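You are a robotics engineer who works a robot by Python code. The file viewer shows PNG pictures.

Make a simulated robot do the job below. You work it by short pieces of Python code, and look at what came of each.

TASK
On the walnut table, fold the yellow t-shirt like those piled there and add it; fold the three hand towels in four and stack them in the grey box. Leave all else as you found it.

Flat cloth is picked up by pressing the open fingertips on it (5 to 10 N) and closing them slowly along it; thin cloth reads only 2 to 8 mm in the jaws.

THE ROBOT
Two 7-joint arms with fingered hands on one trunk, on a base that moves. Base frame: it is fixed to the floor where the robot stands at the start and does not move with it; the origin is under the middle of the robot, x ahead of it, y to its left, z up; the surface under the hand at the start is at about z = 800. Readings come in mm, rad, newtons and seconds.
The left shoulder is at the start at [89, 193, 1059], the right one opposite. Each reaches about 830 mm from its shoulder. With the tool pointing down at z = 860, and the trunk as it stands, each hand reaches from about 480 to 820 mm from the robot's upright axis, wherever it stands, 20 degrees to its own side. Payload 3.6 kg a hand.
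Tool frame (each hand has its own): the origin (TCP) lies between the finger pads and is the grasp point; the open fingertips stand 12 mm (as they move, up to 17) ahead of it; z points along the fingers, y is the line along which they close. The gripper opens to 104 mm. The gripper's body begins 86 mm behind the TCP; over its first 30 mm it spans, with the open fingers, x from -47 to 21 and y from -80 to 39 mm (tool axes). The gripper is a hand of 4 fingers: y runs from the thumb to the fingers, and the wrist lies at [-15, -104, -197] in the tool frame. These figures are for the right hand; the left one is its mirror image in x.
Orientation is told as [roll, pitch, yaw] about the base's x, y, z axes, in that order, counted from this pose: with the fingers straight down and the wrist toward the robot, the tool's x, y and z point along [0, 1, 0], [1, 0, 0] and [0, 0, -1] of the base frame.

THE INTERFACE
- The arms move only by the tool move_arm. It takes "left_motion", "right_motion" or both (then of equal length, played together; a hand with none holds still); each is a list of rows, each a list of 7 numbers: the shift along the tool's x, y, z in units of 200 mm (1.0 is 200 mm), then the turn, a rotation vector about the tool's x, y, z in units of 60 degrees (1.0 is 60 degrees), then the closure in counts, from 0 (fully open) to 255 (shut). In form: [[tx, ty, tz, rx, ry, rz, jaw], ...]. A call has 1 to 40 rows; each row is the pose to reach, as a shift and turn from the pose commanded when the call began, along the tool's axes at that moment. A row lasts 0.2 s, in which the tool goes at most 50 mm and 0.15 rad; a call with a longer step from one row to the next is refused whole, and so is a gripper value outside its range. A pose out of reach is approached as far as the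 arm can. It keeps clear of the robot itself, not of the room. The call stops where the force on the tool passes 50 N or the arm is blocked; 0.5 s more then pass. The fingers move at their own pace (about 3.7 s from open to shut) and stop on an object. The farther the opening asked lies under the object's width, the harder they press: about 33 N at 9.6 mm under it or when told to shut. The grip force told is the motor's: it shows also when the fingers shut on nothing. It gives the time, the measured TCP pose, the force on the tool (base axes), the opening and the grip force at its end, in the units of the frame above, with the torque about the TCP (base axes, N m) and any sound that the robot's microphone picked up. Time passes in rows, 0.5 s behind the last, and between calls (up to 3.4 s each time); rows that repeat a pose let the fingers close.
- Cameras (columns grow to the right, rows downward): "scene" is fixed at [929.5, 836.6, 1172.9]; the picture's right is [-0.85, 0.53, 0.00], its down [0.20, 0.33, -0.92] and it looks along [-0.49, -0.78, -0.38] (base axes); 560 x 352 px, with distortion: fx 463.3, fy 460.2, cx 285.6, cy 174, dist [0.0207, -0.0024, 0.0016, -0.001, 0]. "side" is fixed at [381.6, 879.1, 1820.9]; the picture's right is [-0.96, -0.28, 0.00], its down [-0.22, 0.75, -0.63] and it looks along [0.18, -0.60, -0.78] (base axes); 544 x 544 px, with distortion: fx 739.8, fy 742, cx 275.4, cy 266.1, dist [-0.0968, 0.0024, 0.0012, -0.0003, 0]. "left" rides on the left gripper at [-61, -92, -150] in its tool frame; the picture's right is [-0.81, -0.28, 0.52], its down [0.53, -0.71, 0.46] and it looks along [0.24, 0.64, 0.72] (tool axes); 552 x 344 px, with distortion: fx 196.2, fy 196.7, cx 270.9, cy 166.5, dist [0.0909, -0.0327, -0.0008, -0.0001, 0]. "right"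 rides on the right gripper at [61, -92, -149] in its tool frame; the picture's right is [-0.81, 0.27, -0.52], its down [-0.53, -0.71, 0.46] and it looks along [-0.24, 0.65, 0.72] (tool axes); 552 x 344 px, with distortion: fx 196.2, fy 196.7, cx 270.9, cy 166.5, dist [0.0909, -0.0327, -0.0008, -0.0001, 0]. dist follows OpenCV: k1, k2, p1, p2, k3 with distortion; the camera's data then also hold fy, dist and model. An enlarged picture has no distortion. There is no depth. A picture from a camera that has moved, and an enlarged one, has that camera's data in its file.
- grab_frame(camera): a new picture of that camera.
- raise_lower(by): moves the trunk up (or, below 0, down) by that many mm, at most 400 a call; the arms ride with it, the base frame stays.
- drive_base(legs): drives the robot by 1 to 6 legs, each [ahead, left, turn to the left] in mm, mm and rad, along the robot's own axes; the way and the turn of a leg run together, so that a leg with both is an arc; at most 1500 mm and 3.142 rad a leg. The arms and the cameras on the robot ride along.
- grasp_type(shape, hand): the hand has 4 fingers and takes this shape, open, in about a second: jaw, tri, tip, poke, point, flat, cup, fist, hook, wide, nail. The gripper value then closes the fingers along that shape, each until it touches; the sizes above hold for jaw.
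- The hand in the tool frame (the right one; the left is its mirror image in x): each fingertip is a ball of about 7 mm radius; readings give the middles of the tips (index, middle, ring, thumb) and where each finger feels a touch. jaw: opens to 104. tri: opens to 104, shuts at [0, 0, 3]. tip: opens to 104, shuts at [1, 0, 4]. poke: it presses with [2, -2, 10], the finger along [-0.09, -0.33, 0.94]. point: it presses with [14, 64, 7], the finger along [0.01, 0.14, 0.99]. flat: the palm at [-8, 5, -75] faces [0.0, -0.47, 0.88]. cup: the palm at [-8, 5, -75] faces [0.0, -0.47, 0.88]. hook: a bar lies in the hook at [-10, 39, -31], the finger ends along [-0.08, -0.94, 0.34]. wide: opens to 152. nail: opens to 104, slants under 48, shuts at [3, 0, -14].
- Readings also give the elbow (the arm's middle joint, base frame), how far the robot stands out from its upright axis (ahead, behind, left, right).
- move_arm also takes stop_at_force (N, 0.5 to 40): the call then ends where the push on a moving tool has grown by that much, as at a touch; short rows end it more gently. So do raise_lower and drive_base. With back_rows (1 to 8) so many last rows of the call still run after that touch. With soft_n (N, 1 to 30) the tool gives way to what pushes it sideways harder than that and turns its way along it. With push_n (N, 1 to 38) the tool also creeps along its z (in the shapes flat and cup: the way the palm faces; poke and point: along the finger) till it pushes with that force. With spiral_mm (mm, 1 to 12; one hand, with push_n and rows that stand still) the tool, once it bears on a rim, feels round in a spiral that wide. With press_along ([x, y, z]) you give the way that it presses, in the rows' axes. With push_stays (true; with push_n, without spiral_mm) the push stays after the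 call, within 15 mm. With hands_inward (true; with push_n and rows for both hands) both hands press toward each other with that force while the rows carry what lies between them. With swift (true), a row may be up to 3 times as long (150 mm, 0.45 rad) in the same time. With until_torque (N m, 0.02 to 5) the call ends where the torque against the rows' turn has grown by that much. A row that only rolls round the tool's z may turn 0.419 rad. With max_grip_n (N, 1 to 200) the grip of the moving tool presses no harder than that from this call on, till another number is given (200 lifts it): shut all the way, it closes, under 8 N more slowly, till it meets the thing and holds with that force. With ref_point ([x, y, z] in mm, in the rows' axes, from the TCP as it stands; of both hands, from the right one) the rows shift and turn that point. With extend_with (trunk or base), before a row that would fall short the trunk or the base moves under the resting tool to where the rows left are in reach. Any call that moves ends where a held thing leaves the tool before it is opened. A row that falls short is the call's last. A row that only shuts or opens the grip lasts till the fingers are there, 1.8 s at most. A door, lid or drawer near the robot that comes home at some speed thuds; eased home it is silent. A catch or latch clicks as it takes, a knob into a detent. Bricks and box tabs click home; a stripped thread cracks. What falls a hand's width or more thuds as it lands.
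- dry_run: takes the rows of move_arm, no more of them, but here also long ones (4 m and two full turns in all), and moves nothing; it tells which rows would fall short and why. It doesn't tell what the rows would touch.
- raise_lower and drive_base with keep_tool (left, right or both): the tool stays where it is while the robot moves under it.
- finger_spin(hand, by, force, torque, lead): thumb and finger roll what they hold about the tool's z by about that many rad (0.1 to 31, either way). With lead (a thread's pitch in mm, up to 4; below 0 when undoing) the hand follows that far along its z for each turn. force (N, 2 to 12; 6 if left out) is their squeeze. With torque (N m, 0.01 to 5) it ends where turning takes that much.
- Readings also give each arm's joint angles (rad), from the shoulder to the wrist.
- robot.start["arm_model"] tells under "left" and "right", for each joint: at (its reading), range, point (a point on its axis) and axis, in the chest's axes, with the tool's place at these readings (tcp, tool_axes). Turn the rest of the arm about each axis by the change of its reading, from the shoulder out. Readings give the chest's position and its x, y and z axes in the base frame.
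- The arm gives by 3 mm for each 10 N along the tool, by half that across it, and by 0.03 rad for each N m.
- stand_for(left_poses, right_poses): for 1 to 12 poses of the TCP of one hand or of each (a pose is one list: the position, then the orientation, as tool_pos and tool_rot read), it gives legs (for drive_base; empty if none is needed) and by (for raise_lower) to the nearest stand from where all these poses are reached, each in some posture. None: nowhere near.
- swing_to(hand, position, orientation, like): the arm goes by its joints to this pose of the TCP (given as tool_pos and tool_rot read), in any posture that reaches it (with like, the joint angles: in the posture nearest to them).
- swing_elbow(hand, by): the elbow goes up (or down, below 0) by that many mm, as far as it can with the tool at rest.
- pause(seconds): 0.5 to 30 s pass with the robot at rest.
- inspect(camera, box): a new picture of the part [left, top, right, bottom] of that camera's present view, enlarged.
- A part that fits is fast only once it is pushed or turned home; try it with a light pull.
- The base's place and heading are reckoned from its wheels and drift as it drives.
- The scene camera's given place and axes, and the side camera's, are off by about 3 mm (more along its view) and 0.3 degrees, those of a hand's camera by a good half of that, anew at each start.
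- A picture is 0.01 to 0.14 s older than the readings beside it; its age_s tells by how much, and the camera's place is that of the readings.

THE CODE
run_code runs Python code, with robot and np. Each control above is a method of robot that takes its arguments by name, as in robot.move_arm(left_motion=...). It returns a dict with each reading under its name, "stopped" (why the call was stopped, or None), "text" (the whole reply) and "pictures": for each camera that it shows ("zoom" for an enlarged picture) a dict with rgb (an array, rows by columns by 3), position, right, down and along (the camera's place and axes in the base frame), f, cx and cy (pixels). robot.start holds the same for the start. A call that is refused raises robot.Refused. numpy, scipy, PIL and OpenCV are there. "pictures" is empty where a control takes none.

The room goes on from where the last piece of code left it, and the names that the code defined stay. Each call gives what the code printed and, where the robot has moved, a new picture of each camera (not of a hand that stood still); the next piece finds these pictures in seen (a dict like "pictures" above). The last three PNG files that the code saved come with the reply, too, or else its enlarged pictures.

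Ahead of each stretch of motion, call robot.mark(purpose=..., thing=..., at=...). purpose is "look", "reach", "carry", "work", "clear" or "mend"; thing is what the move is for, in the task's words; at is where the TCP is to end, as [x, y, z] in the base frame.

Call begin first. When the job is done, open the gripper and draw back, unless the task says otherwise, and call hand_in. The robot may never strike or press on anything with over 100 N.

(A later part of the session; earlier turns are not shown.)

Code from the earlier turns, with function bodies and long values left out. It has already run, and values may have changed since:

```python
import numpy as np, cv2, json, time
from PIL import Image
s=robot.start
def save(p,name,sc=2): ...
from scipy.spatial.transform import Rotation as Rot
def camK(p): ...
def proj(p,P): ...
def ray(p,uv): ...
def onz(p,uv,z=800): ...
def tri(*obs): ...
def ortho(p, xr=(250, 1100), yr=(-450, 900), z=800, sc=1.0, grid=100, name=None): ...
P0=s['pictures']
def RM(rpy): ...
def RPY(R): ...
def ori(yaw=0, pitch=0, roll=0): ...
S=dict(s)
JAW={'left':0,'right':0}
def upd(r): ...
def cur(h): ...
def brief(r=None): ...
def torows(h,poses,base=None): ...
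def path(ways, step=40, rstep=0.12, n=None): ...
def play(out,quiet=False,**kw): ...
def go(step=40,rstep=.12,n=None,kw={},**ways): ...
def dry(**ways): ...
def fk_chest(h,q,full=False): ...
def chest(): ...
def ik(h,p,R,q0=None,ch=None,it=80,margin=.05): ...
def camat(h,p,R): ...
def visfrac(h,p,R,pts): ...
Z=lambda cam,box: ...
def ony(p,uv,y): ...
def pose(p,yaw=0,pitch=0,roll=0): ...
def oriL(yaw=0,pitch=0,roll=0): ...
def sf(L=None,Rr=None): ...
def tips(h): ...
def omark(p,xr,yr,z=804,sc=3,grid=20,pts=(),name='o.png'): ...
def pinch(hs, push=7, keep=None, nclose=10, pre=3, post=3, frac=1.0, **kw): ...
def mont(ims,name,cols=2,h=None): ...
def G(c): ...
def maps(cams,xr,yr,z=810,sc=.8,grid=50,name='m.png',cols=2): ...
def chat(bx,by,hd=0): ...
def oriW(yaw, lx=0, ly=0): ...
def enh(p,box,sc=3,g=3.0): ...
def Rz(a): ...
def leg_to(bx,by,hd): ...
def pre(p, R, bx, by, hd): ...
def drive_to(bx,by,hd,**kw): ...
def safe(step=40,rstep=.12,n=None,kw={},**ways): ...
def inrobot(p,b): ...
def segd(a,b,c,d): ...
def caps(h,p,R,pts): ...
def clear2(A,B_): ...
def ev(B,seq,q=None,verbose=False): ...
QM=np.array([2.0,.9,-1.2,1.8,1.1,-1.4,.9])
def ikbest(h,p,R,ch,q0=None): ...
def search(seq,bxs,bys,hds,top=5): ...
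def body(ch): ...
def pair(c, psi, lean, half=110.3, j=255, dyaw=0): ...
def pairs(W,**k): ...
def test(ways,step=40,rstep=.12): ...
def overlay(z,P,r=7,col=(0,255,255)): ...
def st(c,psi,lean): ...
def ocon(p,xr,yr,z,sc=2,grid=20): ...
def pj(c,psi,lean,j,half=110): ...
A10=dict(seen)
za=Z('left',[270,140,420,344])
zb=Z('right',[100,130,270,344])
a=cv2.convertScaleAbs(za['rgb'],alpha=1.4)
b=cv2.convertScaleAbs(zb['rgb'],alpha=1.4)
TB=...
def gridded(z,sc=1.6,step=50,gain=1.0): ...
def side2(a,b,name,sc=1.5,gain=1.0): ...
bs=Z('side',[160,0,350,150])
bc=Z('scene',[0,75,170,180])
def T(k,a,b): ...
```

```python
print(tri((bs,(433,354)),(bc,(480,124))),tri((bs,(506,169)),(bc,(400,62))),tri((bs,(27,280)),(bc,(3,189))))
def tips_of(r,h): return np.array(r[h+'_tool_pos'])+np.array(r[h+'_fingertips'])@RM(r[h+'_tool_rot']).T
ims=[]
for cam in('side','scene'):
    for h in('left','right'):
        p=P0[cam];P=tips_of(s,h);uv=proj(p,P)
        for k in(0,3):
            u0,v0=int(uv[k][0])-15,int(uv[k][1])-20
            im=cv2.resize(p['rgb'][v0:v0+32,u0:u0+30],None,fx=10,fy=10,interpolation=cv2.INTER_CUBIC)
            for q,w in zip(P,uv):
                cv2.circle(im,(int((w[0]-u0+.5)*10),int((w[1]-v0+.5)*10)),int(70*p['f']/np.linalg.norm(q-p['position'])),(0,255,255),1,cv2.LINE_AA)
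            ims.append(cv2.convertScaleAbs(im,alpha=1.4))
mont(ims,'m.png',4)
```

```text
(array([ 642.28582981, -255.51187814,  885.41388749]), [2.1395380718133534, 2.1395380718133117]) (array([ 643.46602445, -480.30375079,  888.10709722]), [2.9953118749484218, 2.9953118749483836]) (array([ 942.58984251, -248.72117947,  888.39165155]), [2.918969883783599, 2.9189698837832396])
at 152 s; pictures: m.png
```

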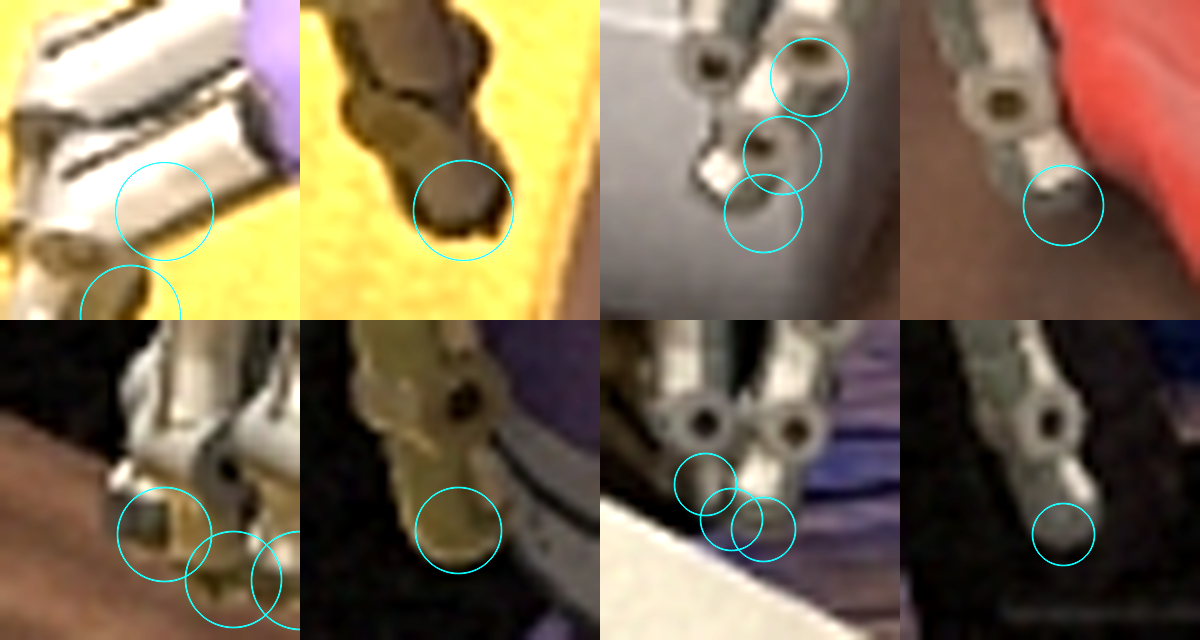

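```python
from scipy.optimize import least_squares
TL,TR=tips_of(s,'left'),tips_of(s,'right')
obs={'side':[(TL[3],proj(P0['side'],TL[3])+[-.2,-2.3]),(TR[3],proj(P0['side'],TR[3])+[-1.3,-2.5]),([398,125,803],[392,306]),([900,124,803],[119.5,244])],
'scene':[(TL[3],proj(P0['scene'],TL[3])+[-.5,-1.6]),(TR[3],proj(P0['scene'],TR[3])+[-.2,-1.8]),([398,125,803],[317,171.5]),([900,124,803],[59.5,236]),([348,522,804],[510,253.5]),([392,540,803],[502,272])]}
CORR={}
def rotcam(p,w):
    q=dict(p);M=Rot.from_rotvec(w).as_matrix()
    for k in('right','down','along'): q[k]=M@np.array(p[k])
    return q
for cam,o in obs.items():
    f=lambda w:np.concatenate([proj(rotcam(P0[cam],w),X)-np.array(u) for X,u in o]+[w*100])
    r=least_squares(f,np.zeros(3));CORR[cam]=r.x;print(cam,np.degrees(r.x),np.round(f(np.zeros(3))[:-3],1),np.round(r.fun[:-3],1))
def fix(cam,p): return rotcam(p,CORR[cam]) if cam in CORR else p
Z=lambda cam,box: fix(cam,robot.inspect(camera=cam,box=[int(round(b)) for b in box])['pictures']['zoom'])
def G(c): return fix(c,robot.grab_frame(camera=c)['pictures'][c])
for k in TB: TB[k]=fix(k.split('_')[1],TB[k])
bs=fix('side',bs);bc=fix('scene',bc)
print('box',tri((bs,(433,354)),(bc,(480,124))),tri((bs,(506,169)),(bc,(400,62))),tri((bs,(27,280)),(bc,(3,189))))
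print('W1',T('w',(65,322),(183,223)),'loop',T('w',(80,517),(283,327)),'loop2',T('w',(480,262),(420,101)))
print('B1',T('b',(207,380),(347,243)),'B2',T('b',(213,511),(443,323)),'B3',T('b',(60,185),(73,238)),'loop',T('b',(425,314),(455,143)))
print('R1',T('r',(176,450),(351,263)),'R2',T('r',(313,470),(457,240)),'R3',T('r',(330,494),(478,248)),'R4',T('r',(500,424),(535,193)))
ortho(bs,xr=(600,1000),yr=(-540,-200),z=882,sc=2,grid=20,name='o.png');
```

```text
side [ 0.21697502 -0.07337551 -0.25559866] [0.2 2.3 1.3 2.5 0.9 4.2 0.8 1.5] [-0.1 -0.6 -0.1 -0.4  0.3  1.2 -0.1 -0.1]
scene [0.43768059 0.07507404 0.0249603 ] [ 0.5  1.6  0.2  1.8  4.8  3.  -3.4  4.8  2.2  3.   2.4  0.5] [-0.  -0.5 -0.1 -1.3  4.1  0.6 -4.4  1.   0.7  1.3  0.8 -1.3]
box (array([ 640.28235548, -260.73022929,  875.32812007]), [1.9468372480587073, 1.9468372480586629]) (array([ 640.97915702, -489.30979273,  875.71462581]), [2.68267183258771, 2.6826718325880803]) (array([ 942.91054042, -256.29023857,  877.56166066]), [3.0987007226640078, 3.0987007226641117])
W1 ([777.0, -9.0, 836.0], 2.4) loop ([751.0, 57.0, 802.0], 0.7) loop2 ([630.0, -82.0, 845.0], 2.5)
B1 ([448.0, -2.0, 825.0], 0.4) B2 ([434.0, 46.0, 804.0], 1.2) B3 ([526.0, -98.0, 812.0], 0.6) loop ([374.0, -39.0, 844.0], 0.0)
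R1 ([484.0, -280.0, 801.0], 1.5) R2 ([428.0, -280.0, 805.0], 1.7) R3 ([419.0, -273.0, 801.0], 1.1) R4 ([360.0, -328.0, 806.0], 0.7)
at 152 s; pictures: o.png
```

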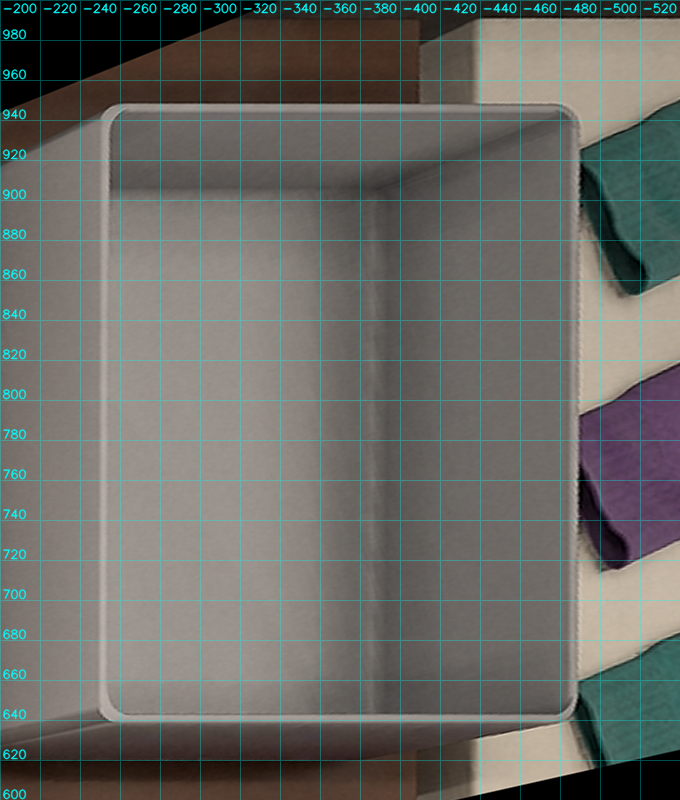

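```python
SEEDS={h:[S[h+'_joint angles'],QM] for h in('left','right')}
seq=[{'left':([757,-5,825],oriW(-63)),'right':([662,-145,814],oriW(0))}]
for B in[(50,-10,0),(70,-40,0),(40,-60,0),(60,-60,-8)]: print(B,ev(B,seq))
robot.mark(purpose='reach',thing='white hand towel',at=[700,-60,1030])
drive_to(55,-45,0);brief()
```

```text
(50, -10, 0) (0, 104, 951)
(70, -40, 0) (0, 104, 951)
(40, -60, 0) (1, 104, 951)
(60, -60, -8) (1, 104, 951)
t 159.7 stopped None base [49.0, -41.8, -0.007] trunk [-289.0, 247.0]
  left [638.6, 246.6, 1029.8] [0.1, 0.2, -10.7] F [-0.2, 0.2, -0.4] w 49.7 g 0.0 elb [308.0, 410.0, 1112.0]
  right [590.0, -9.9, 1029.7] [0.3, 0.0, -10.8] F [0.3, 0.5, 0.4] w 49.9 g 0.0 elb [429.0, -284.0, 1163.0]
at 160 s; pictures: scene, right, left, side
```

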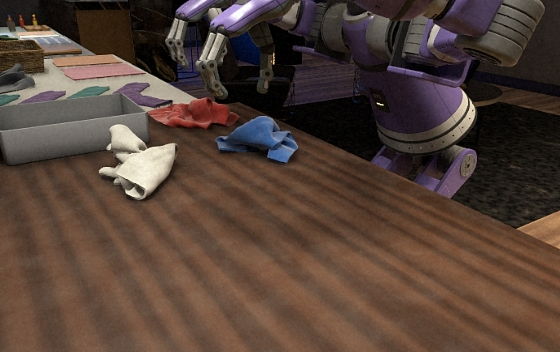

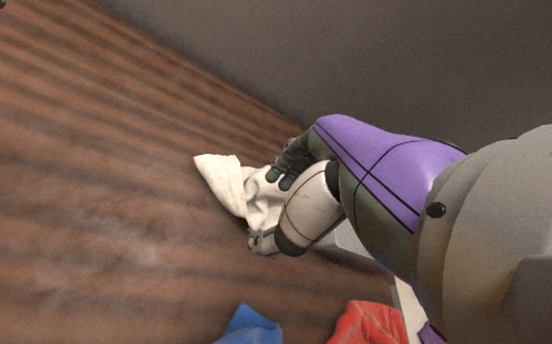

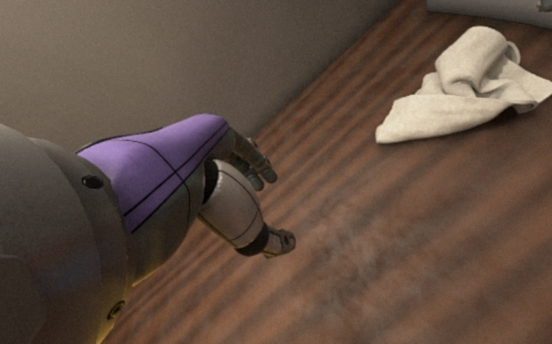

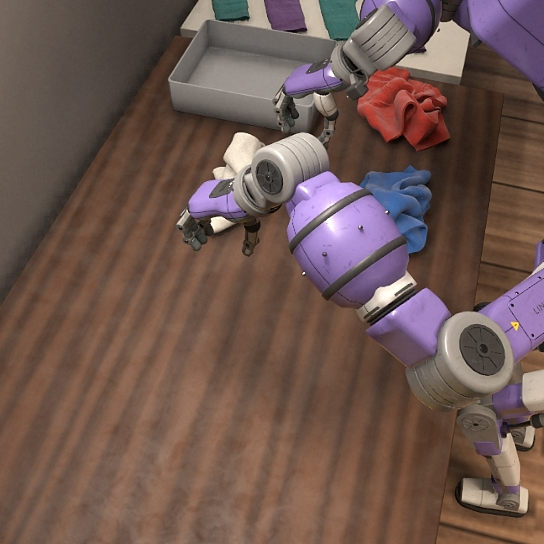

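```python
def tipzoom(cam,P,w=36):
    p=G(cam);uv=proj(p,P)
    asp=p['rgb'].shape[1]/p['rgb'].shape[0];hh=w*1.3
    return Z(cam,[uv[0]-hh*asp,uv[1]-hh,uv[0]+hh*asp,uv[1]+hh])
def tipviews(cams=('side','scene'),k=3):
    out={};ims=[]
    for cam in cams:
        for h in('left','right'):
            P=tips(h)
            try: z=tipzoom(cam,P[k])
            except Exception as e: print(cam,h,e);continue
            out[cam,h]=z;ims.append(gridded({'rgb':overlay(z,P)},1.0,gain=1.3));print(cam,h,np.round(proj(z,P[k]),1))
    mont(ims,'m.png');return out
TV=tipviews()
```

```text
side left [273.  270.5]
side right [271.9 273.2]
scene left [281.2 174.4]
scene right [279.3 174.6]
at 160 s; pictures: m.png
```

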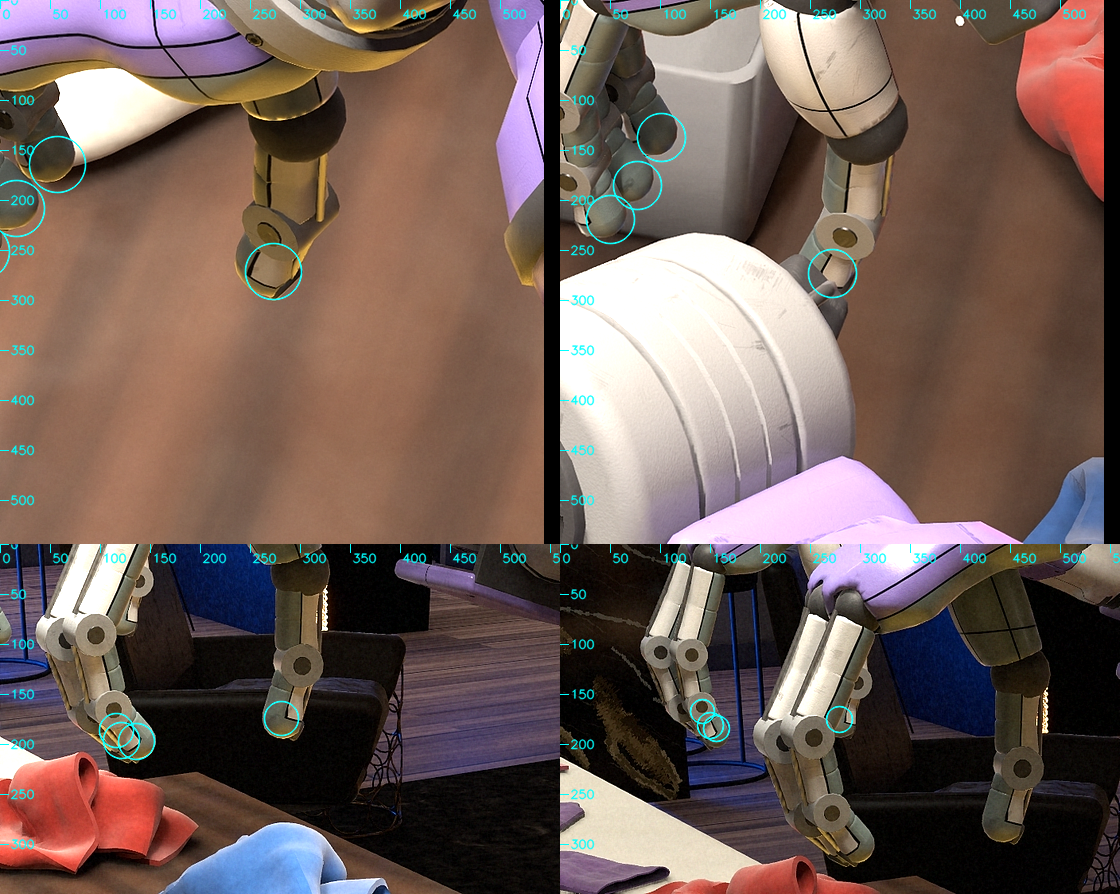

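```python
robot.mark(purpose='reach',thing='white hand towel',at=[754,-5,880])
safe(left=[([725,70,950],oriW(-50),135),([752,-2,880],oriW(-63),140)],right=[([630,-125,950],oriW(0),135),([645,-148,885],oriW(0),135)]);brief()
zl=Z('left',[200,90,480,290]);zr=Z('right',[100,100,350,300])
def ovl(z,h): return {'rgb':overlay(z,tips(h))}
side2(zl,zr,'a.png',1.5)
```

```text
t 162.2 stopped None base [49.0, -41.9, -0.007] trunk [-289.0, 247.0]
  left [751.3, -2.7, 879.5] [-0.2, 0.0, -63.1] F [0.3, 0.0, 0.4] w 46.9 g 0.0 elb [448.0, 199.0, 1051.0]
  right [644.8, -148.7, 884.1] [0.1, 0.1, 0.0] F [0.1, -0.2, 0.1] w 49.5 g 0.1 elb [394.0, -414.0, 1068.0]
at 162 s; pictures: scene, right, left, side, a.png
```

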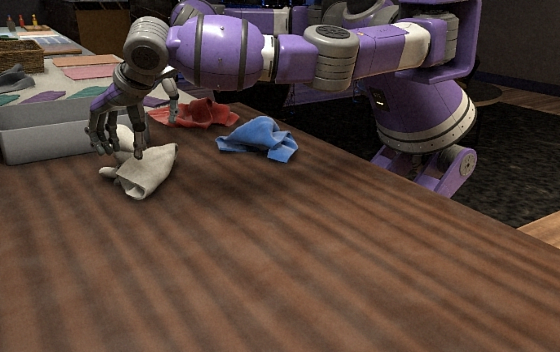

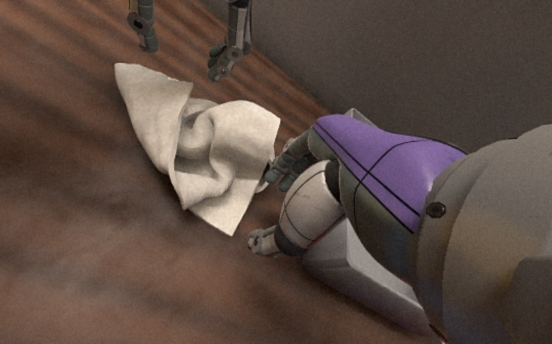

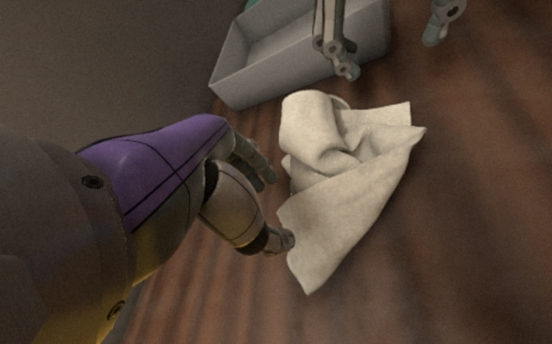

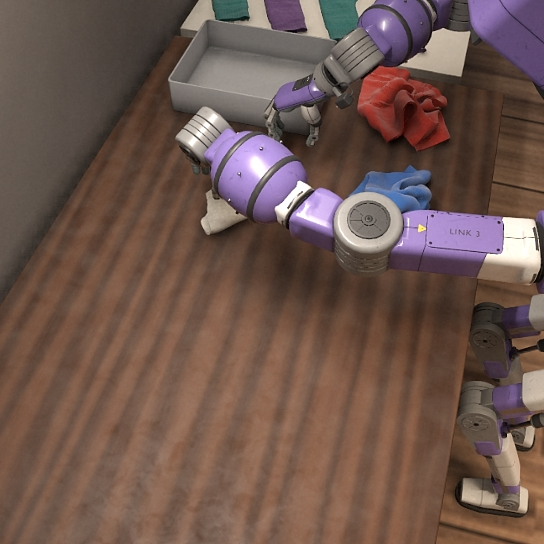

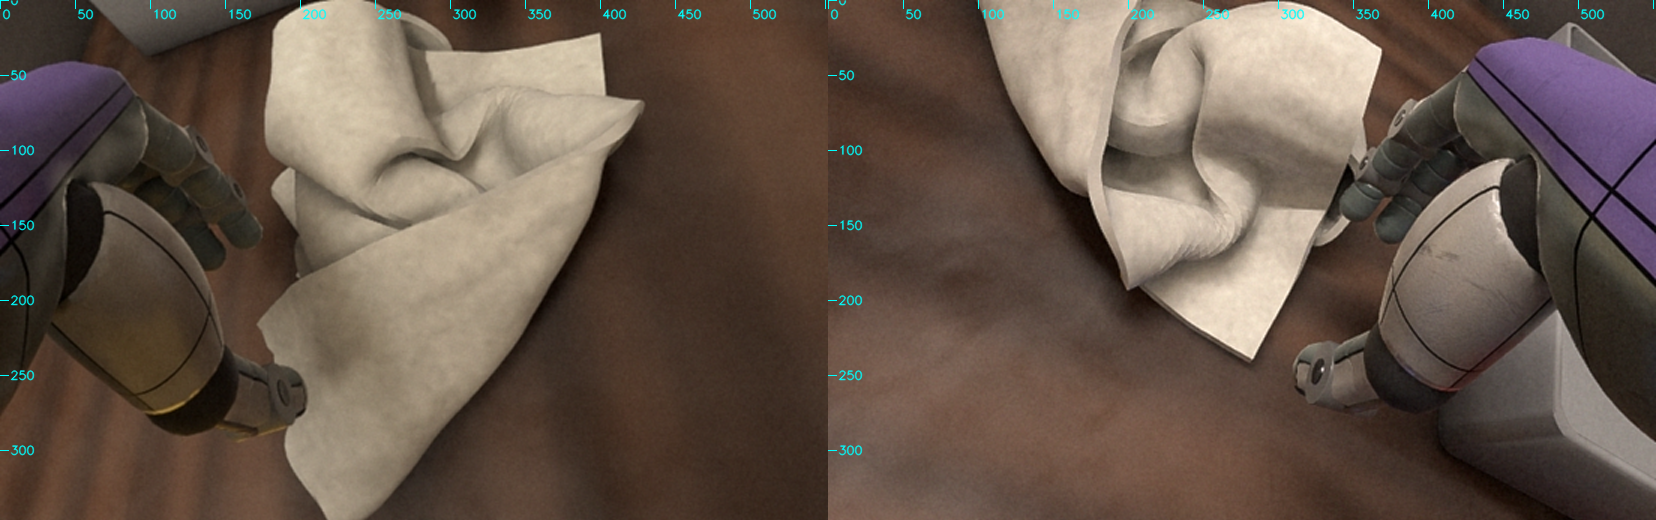

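```python
B1=dict(seen)
a=omark(zl,(680,820),(-80,80),z=836,pts=tips('left'),name=None,sc=3.5);b=omark(zr,(600,740),(-220,-60),z=804,pts=tips('right'),name=None,sc=3.5)
mont([a,b],'m.png')
print(tri((zl,(171,217)),(TB['w_side'],(65,322)),(TB['w_scene'],(183,223))))
print(tri((zl,(400,22)),(zr,(283,239))))
print(tri((zr,(368,33)),(TB['w_side'],(322,82))),tri((zr,(368,33)),(TB['w_side'],(215,40))))
```

```text
(array([776.13073697,  -9.03111886, 835.06890855]), [1.4986444760538469, 3.1976348373997903, 1.7120337220316377])
(array([ 628.62694964, -146.8699657 ,  808.94638332]), [2.118081549712319, 2.1180815497122776])
(array([ 705.13075576, -109.26117664,  911.41758594]), [12.73273975196773, 12.732739751967914]) (array([ 751.08381735, -123.95568562,  892.24477038]), [0.6957474571678125, 0.6957474571678522])
at 162 s; pictures: m.png
```

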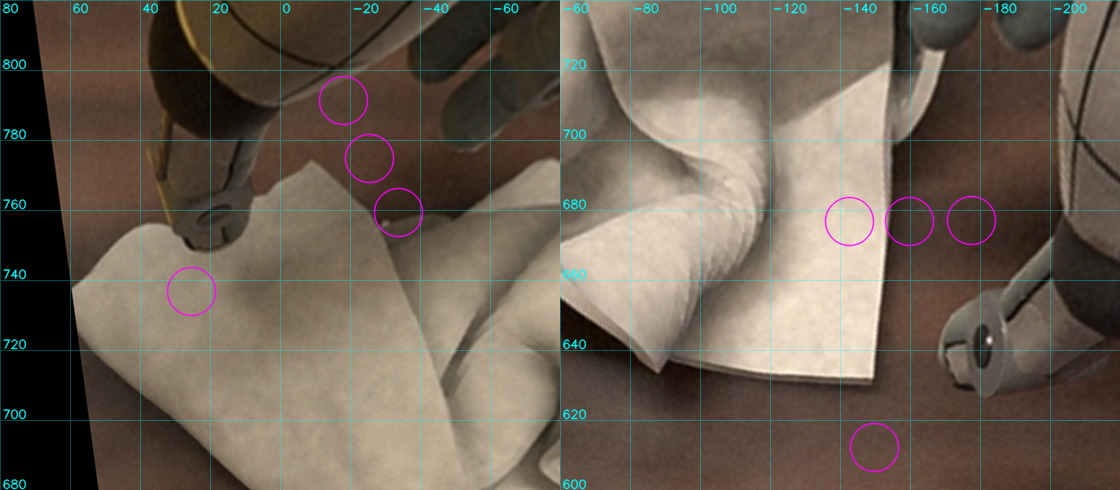

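```python
robot.mark(purpose='reach',thing='white hand towel',at=[756,-2,834])
drive_to(105,-45,0,keep_tool='both');brief()
RL=oriL(-25,20);RR_=oriL(0,-4)
safe(left=[([757,-2,860],oriL(-28,18),130),([756,-2,834],RL,130)],right=[([651,-135,850],RR_,146),([651,-134,817],RR_,146)],step=20,rstep=.09);brief()
print(tips('left'),tips('right'))
zl=Z('left',[210,130,400,290]);zr=Z('right',[160,130,340,290]);zs=Z('scene',[70,130,170,205]);mont([zl,zr,zs],'m.png')
```

```text
t 164.4 stopped None base [107.2, -47.6, 0.003] trunk [-288.0, 248.0]
  left [753.6, -3.1, 880.0] [0.1, 0.0, -63.1] F [-0.2, -0.3, -0.2] w 46.9 g 0.0 elb [487.0, 266.0, 1045.0]
  right [646.4, -148.4, 885.4] [0.1, 0.0, -0.2] F [0.2, -0.2, 0.4] w 49.5 g 0.0 elb [440.0, -434.0, 1069.0]
t 167.0 stopped None base [107.3, -47.6, 0.003] trunk [-288.0, 248.0]
  left [756.1, -2.3, 834.2] [0.0, 20.2, -25.2] F [-0.4, 0.3, 0.2] w 49.9 g 0.0 elb [505.0, 200.0, 1062.0]
  right [651.1, -134.2, 816.6] [-0.1, -4.0, -0.2] F [-0.1, -0.1, 0.4] w 45.5 g 0.0 elb [446.0, -424.0, 1029.0]
[[779.40048611 -19.34843132 818.85534828]
 [787.14758525  -4.97962133 818.95411269]
 [795.05998949  10.96927974 822.54944491]
 [727.61051494  11.1122948  843.03060527]] [[ 680.13464273 -128.12410205  814.61178836]
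 [ 681.40054751 -145.7304713   814.13929843]
 [ 681.2009879  -162.72037499  818.87568403]
 [ 620.33411702 -134.78154005  812.13880559]]
at 167 s; pictures: scene, right, left, side, m.png
```

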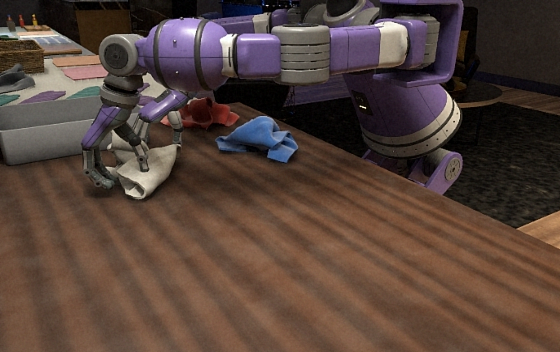

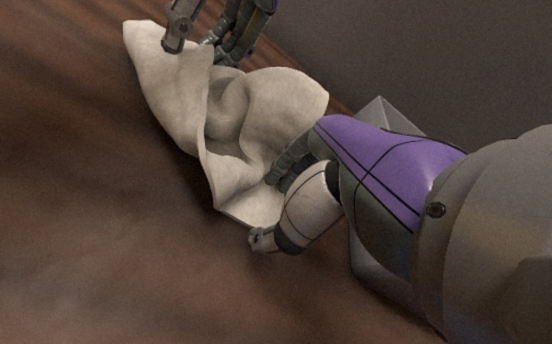

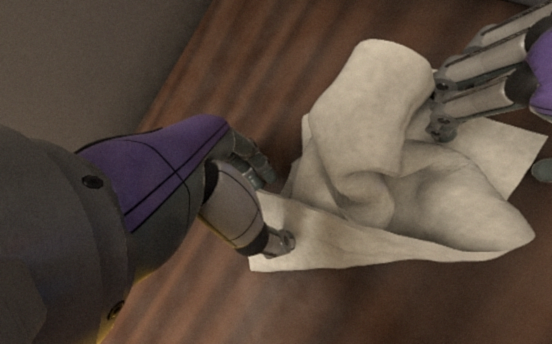

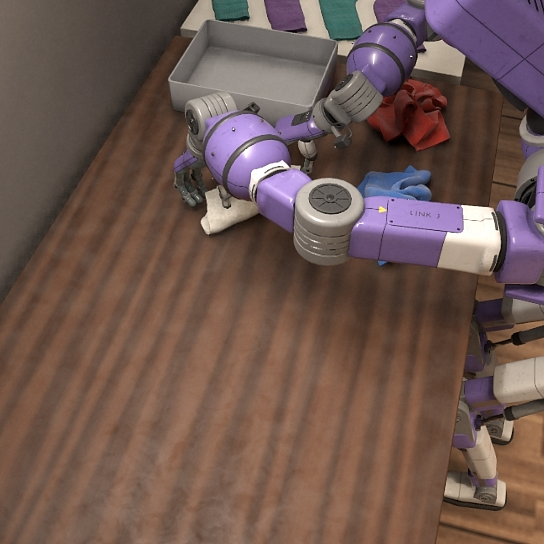

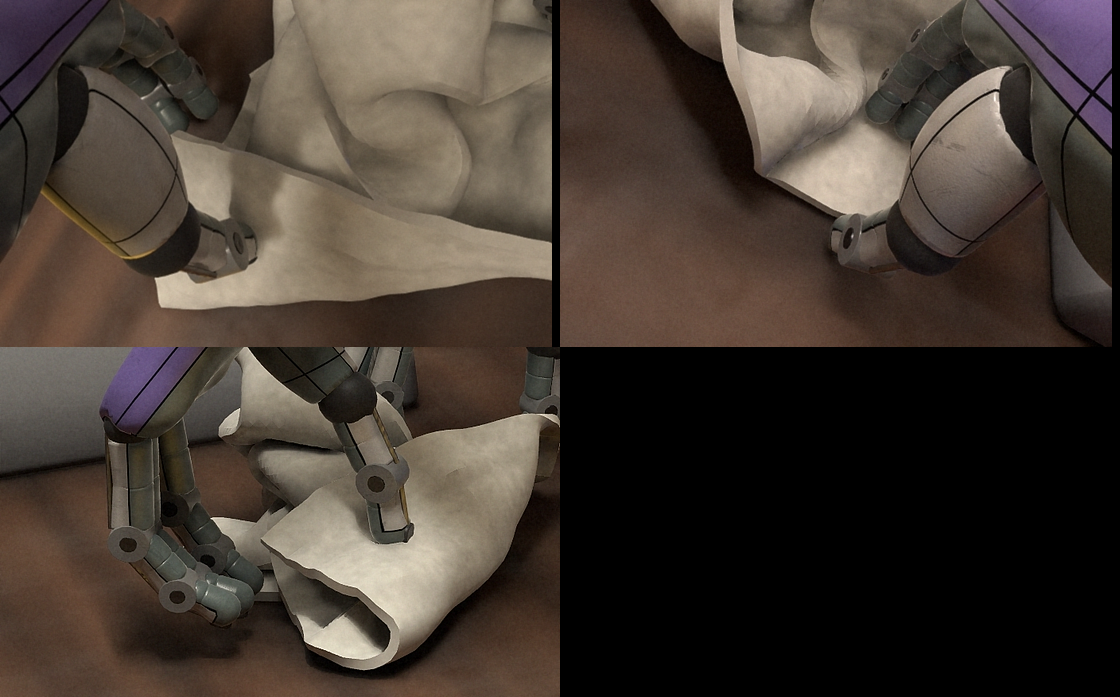

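```python
def closeair(hs,n=9,shift=None):
    out={}
    for h in hs:
        p,R=cur(h);j0=JAW[h];sh=np.array((shift or {}).get(h,[0,0,0]),float)
        out[h]=[(p+sh*i/n,R,j0+(255-j0)*i/n) for i in range(1,n+1)];out[h]+=[out[h][-1]]*2
    return play(out,quiet=True)
robot.mark(purpose='work',thing='white hand towel',at=[756,-2,834])
closeair(['left'],shift={'left':[-2,1,0]});brief()
robot.mark(purpose='work',thing='white hand towel',at=[668,-134,811])
pinch(['right'],keep={'right':.8},push=7,quiet=True,nclose=11,pre=3)
print(S['left_fingertips'],S['right_fingertips'])
zl=Z('left',[210,130,400,290]);zr=Z('right',[160,130,340,290]);zs=Z('scene',[70,130,170,205]);mont([zl,zr,zs],'m.png')
```

```text
t 170.5 stopped None base [107.3, -47.6, 0.003] trunk [-288.0, 248.0]
  left [754.4, -0.9, 834.0] [0.0, 20.1, -25.2] F [-0.5, 0.1, -0.1] w 6.9 g 33.2 elb [505.0, 203.0, 1062.0]
  right [651.1, -134.1, 817.0] [0.0, -4.0, -0.2] F [-0.2, 0.0, 0.6] w 45.5 g 0.0 elb [446.0, -424.0, 1029.0]
t 174.4 stopped None base [107.3, -47.6, 0.005] trunk [-288.0, 248.0]
  left [754.0, -0.8, 834.2] [0.0, 20.1, -25.2] F [-0.3, 0.3, 0.0] w 0.9 g 33.2 elb [505.0, 203.0, 1062.0]
  right [668.5, -133.7, 813.1] [0.1, -4.3, -0.2] F [-0.4, 0.0, 7.0] w 3.9 g 33.5 elb [449.0, -419.0, 1025.0]
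[[-7.1, 14.8, 5.0], [10.1, -1.6, -1.6], [28.8, 3.0, 1.0], [-2.2, 5.6, -1.4]] [[7.0, 8.8, 3.1], [-11.5, 7.9, 2.7], [-27.5, 4.4, 0.0], [2.0, -7.4, 1.1]]
at 174 s; pictures: scene, right, left, side, m.png
```

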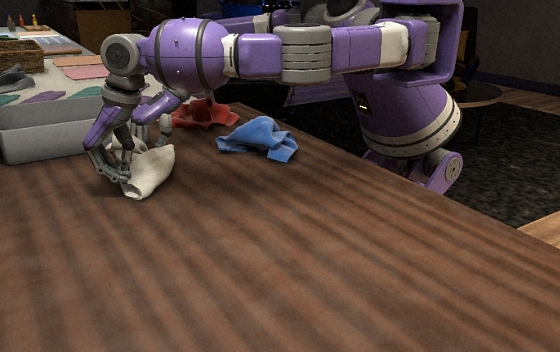

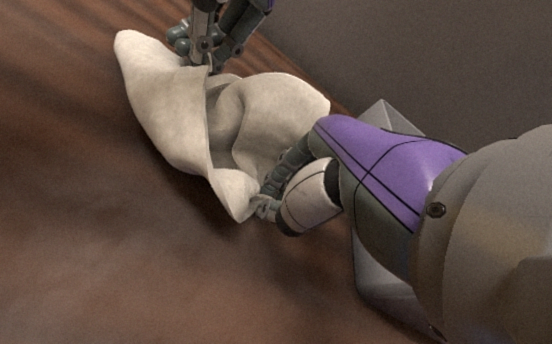

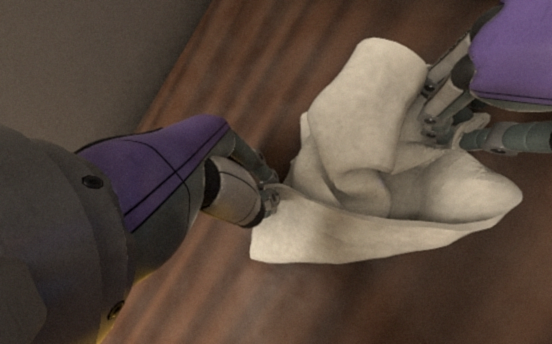

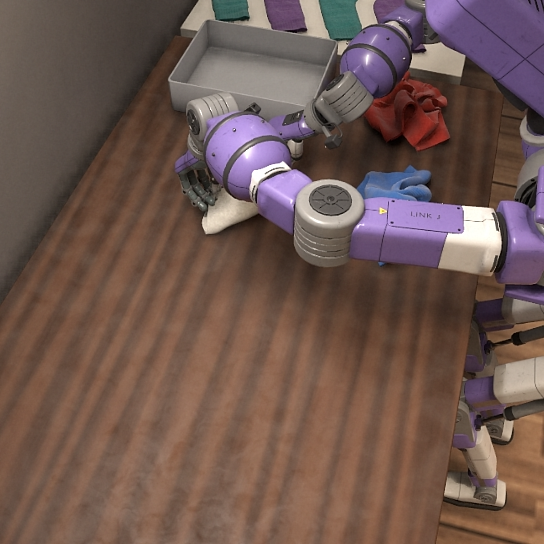

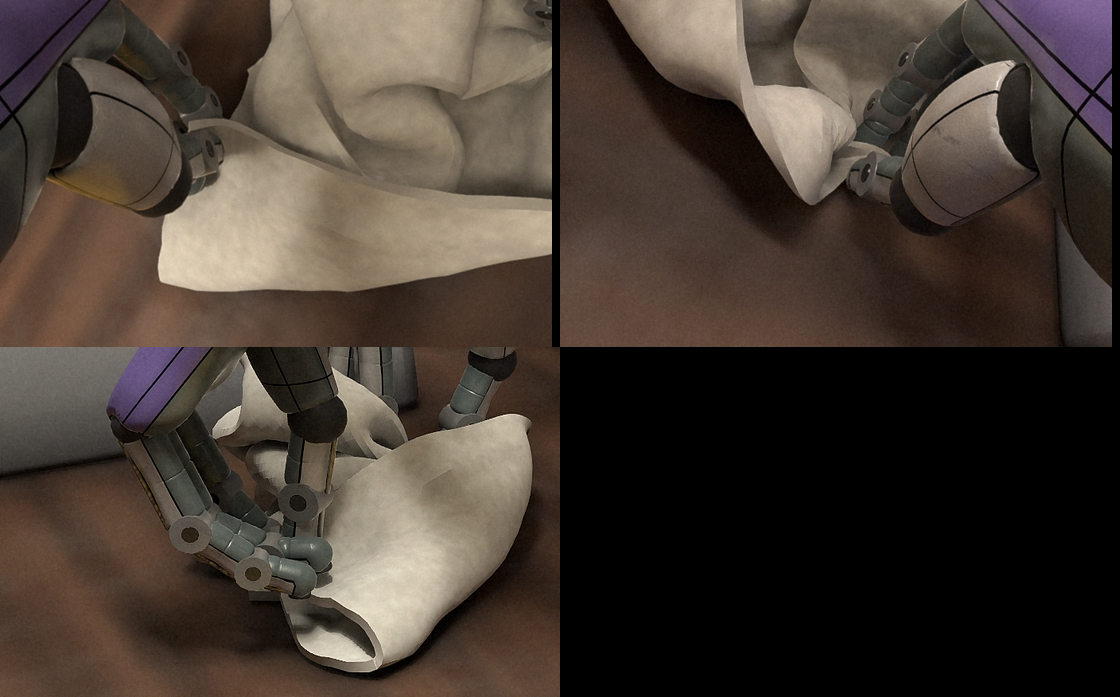

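```python
robot.mark(purpose='work',thing='white hand towel',at=[735,130,1060])
safe(left=[([752,15,880],oriL(-22,14),255),([742,80,980],oriL(-15,0),255),([735,135,1070],oriL(-10,-15),255)],
     right=[([672,-132,865],oriL(0,-4),255),([700,-115,975],oriL(0,-8),255),([730,-90,1070],oriL(0,-15),255)],step=20);brief()
print(S['left_fingertips'],S['right_fingertips'])
```

```text
t 178.2 stopped None base [107.3, -47.6, 0.003] trunk [-288.0, 248.0]
  left [734.3, 135.1, 1069.1] [-0.2, -15.0, -9.8] F [-0.2, -0.1, -0.6] w 0.7 g 33.1 elb [400.0, 374.0, 1135.0]
  right [730.6, -89.1, 1065.5] [-0.2, -14.5, 0.3] F [0.2, -0.2, 0.1] w 0.9 g 33.4 elb [473.0, -359.0, 1142.0]
[[-7.1, 14.8, 5.0], [10.1, -1.6, -1.6], [28.8, 3.0, 1.0], [-2.5, 7.5, -3.3]] [[6.2, 9.3, 4.1], [-9.6, 6.5, 3.3], [-27.0, 1.8, -0.3], [2.4, -5.9, 2.7]]
at 178 s; pictures: scene, right, left, side
```

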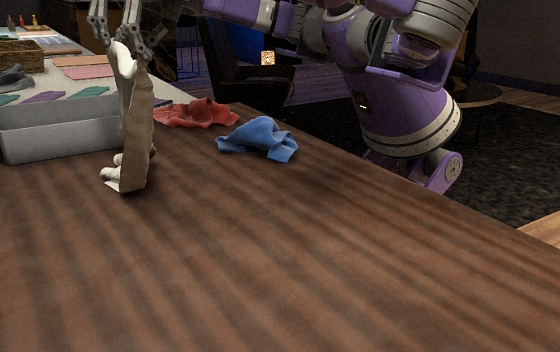

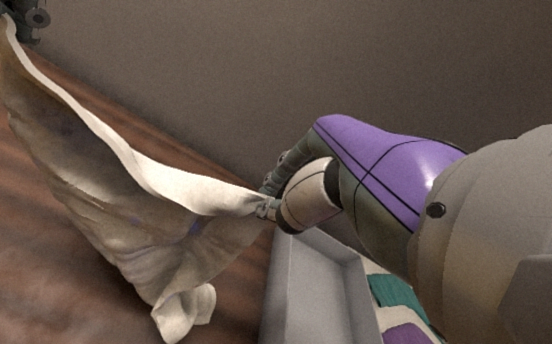

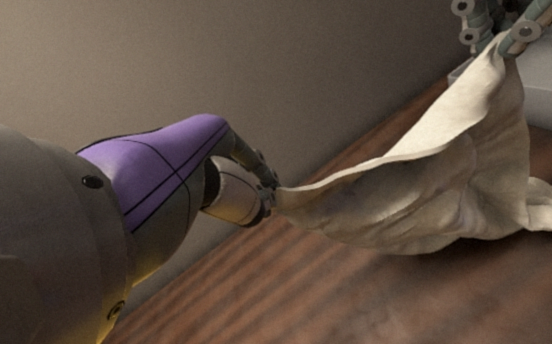

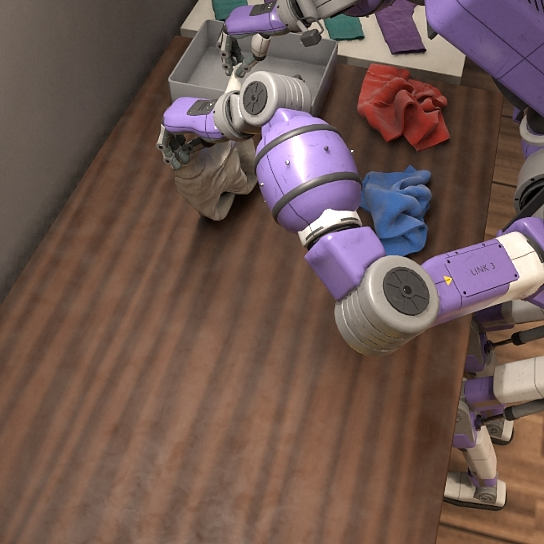

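```python
zl=Z('left',[250,10,552,270]);zr=Z('right',[0,10,302,270]);side2(zl,zr,'a.png',1.5)
```

```text
at 179 s; pictures: a.png
```

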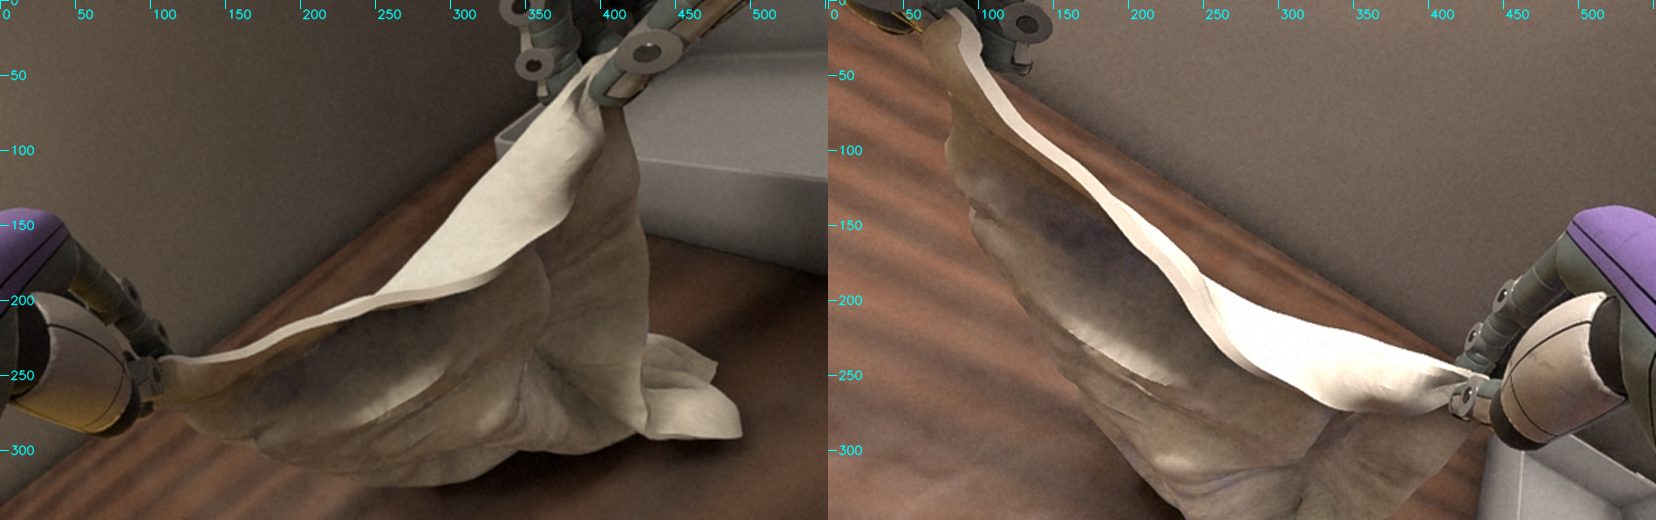

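```python
def two(c,half,psi=0,lean=0,yl=0,yr=0,j=255):
    M=Rz(np.radians(psi));l=M@[0,half,0];c=np.array(c,float)
    return (c+l,M@oriW(yl,lean),j),(c-l,M@oriW(yr,lean),j)
def twos(P): return dict(left=[p[0] for p in P],right=[p[1] for p in P])
w=twos([two([738,45,1170],117,0,22,-10),two([745,60,1290],119,0,30,-10)])
test(w,30)
robot.mark(purpose='work',thing='white hand towel',at=[745,60,1290])
safe(**w,step=28);brief()
zl=Z('left',[250,10,552,344]);zr=Z('right',[0,10,302,344]);zs=Z('scene',[40,0,240,200]);zd=Z('side',[100,0,300,200]);mont([zl,zr,zs,zd],'m.png')
```

```text
9 ['every row is in reach']
t 181.5 stopped None base [107.3, -47.6, 0.003] trunk [-288.0, 248.0]
  left [745.0, 178.1, 1290.7] [6.0, -29.6, -11.5] F [0.1, -0.1, -0.4] w 0.7 g 32.8 elb [411.0, 333.0, 1194.0]
  right [743.9, -59.7, 1290.1] [0.0, -30.4, 0.0] F [0.1, -0.1, -0.5] w 0.7 g 32.6 elb [451.0, -285.0, 1237.0]
at 183 s; pictures: scene, right, left, side, m.png
```

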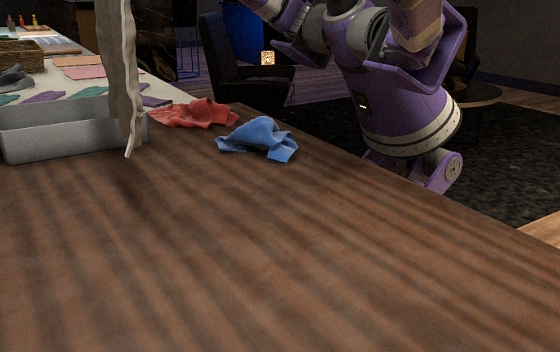

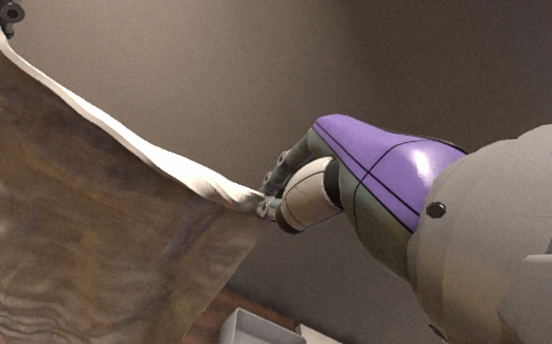

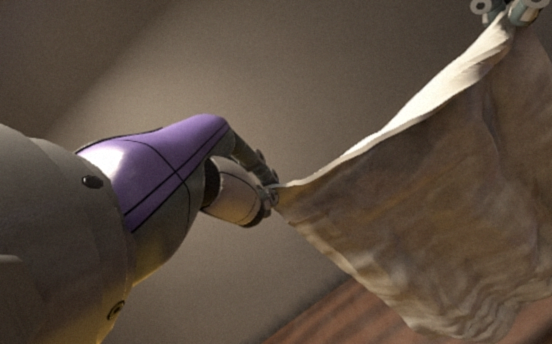

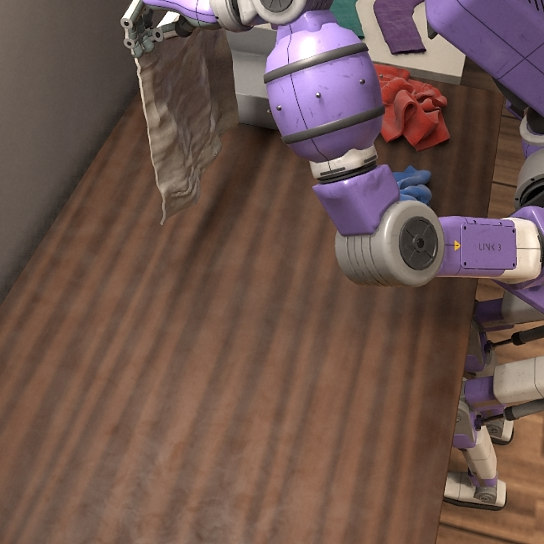

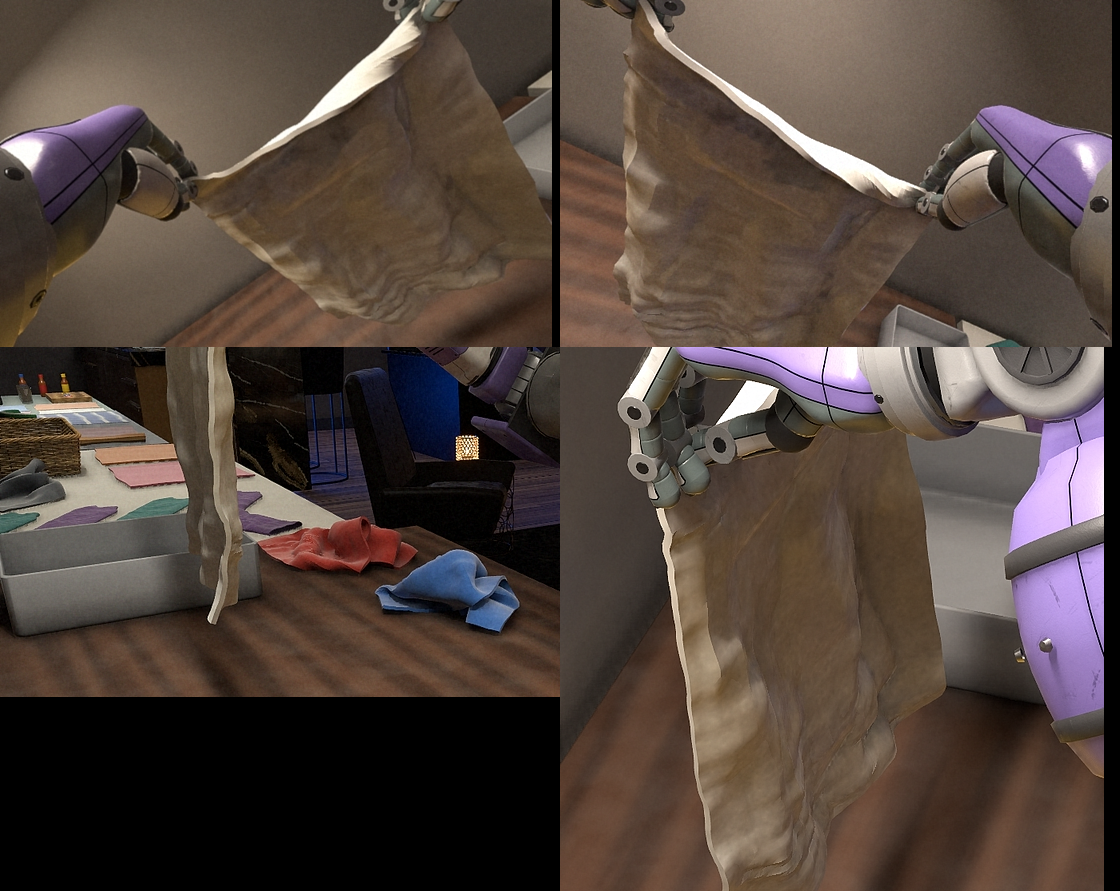

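```python
sd,sc_=fix('side',seen['side']),fix('scene',seen['scene'])
print(tri((sd,(162,225)),(zs,(212,277))))
za=Z('side',[140,90,260,240]);zb=Z('scene',[90,80,170,170]);side2(za,zb,'a.png',1.4,gain=1.2)
```

```text
(array([791.97893827, 150.90033233, 918.75498738]), [2.24964298064996, 2.2496429806501577])
at 185 s; pictures: a.png
```

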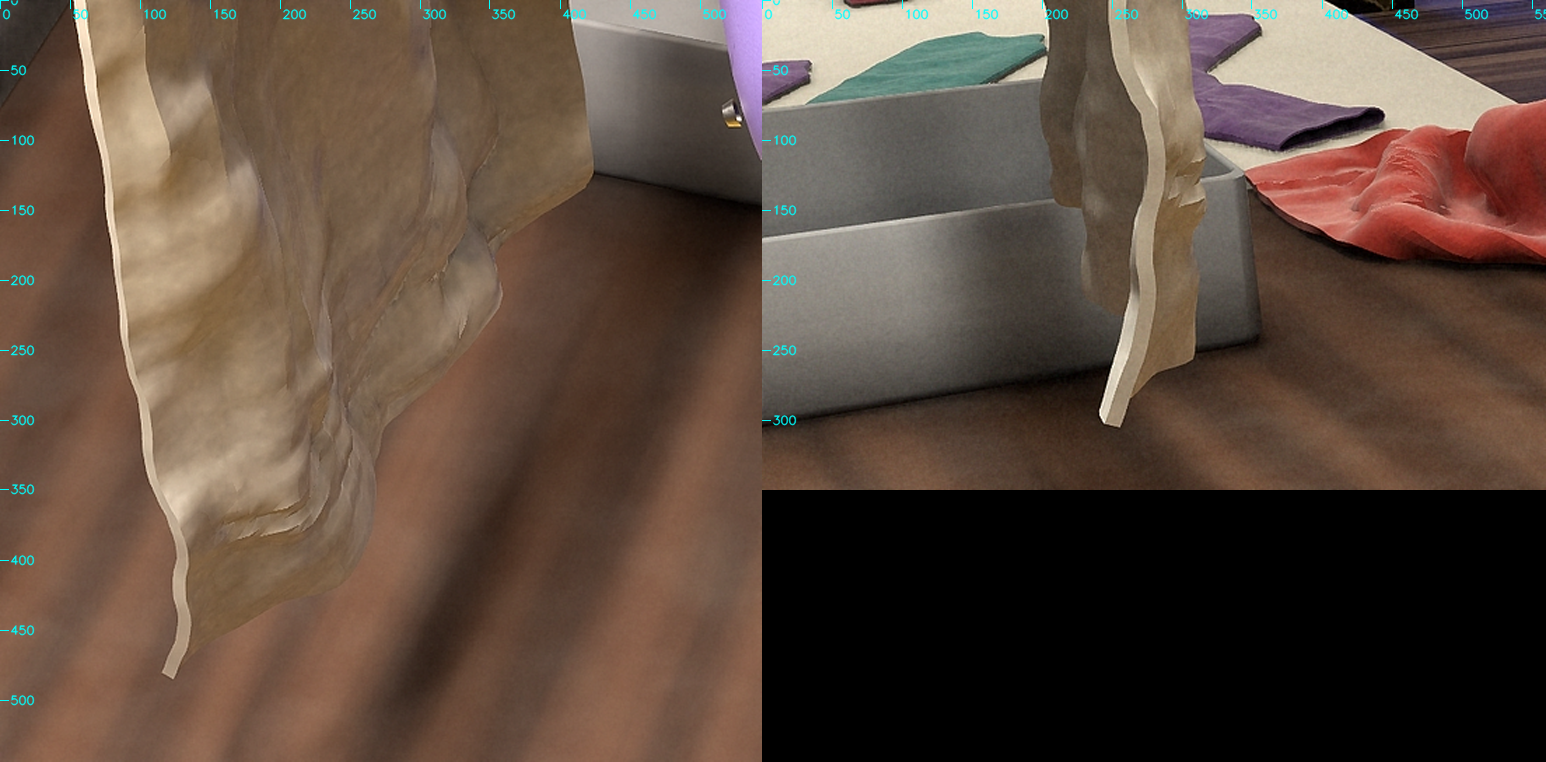

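```python
print(tri((za,(120,483)),(zb,(249,303))),tri((za,(422,130)),(zb,(209,143))),tri((za,(357,215)),(zb,(232,213))))
zl=Z('left',[380,0,552,344]);zr=Z('right',[100,180,300,344]);side2(zl,zr,'a.png',1.5,gain=1.3)
```

```text
(array([794.3521046 , 157.12287429, 924.38819675]), [1.6508117674902811, 1.6508117674901948]) (array([ 744.54551272, -128.89360836,  910.2685189 ]), [0.150779997118046, 0.1507799971181502]) (array([755.61413046, -66.86620332, 895.01829346]), [7.126004461990591, 7.126004461990873])
at 185 s; pictures: a.png
```

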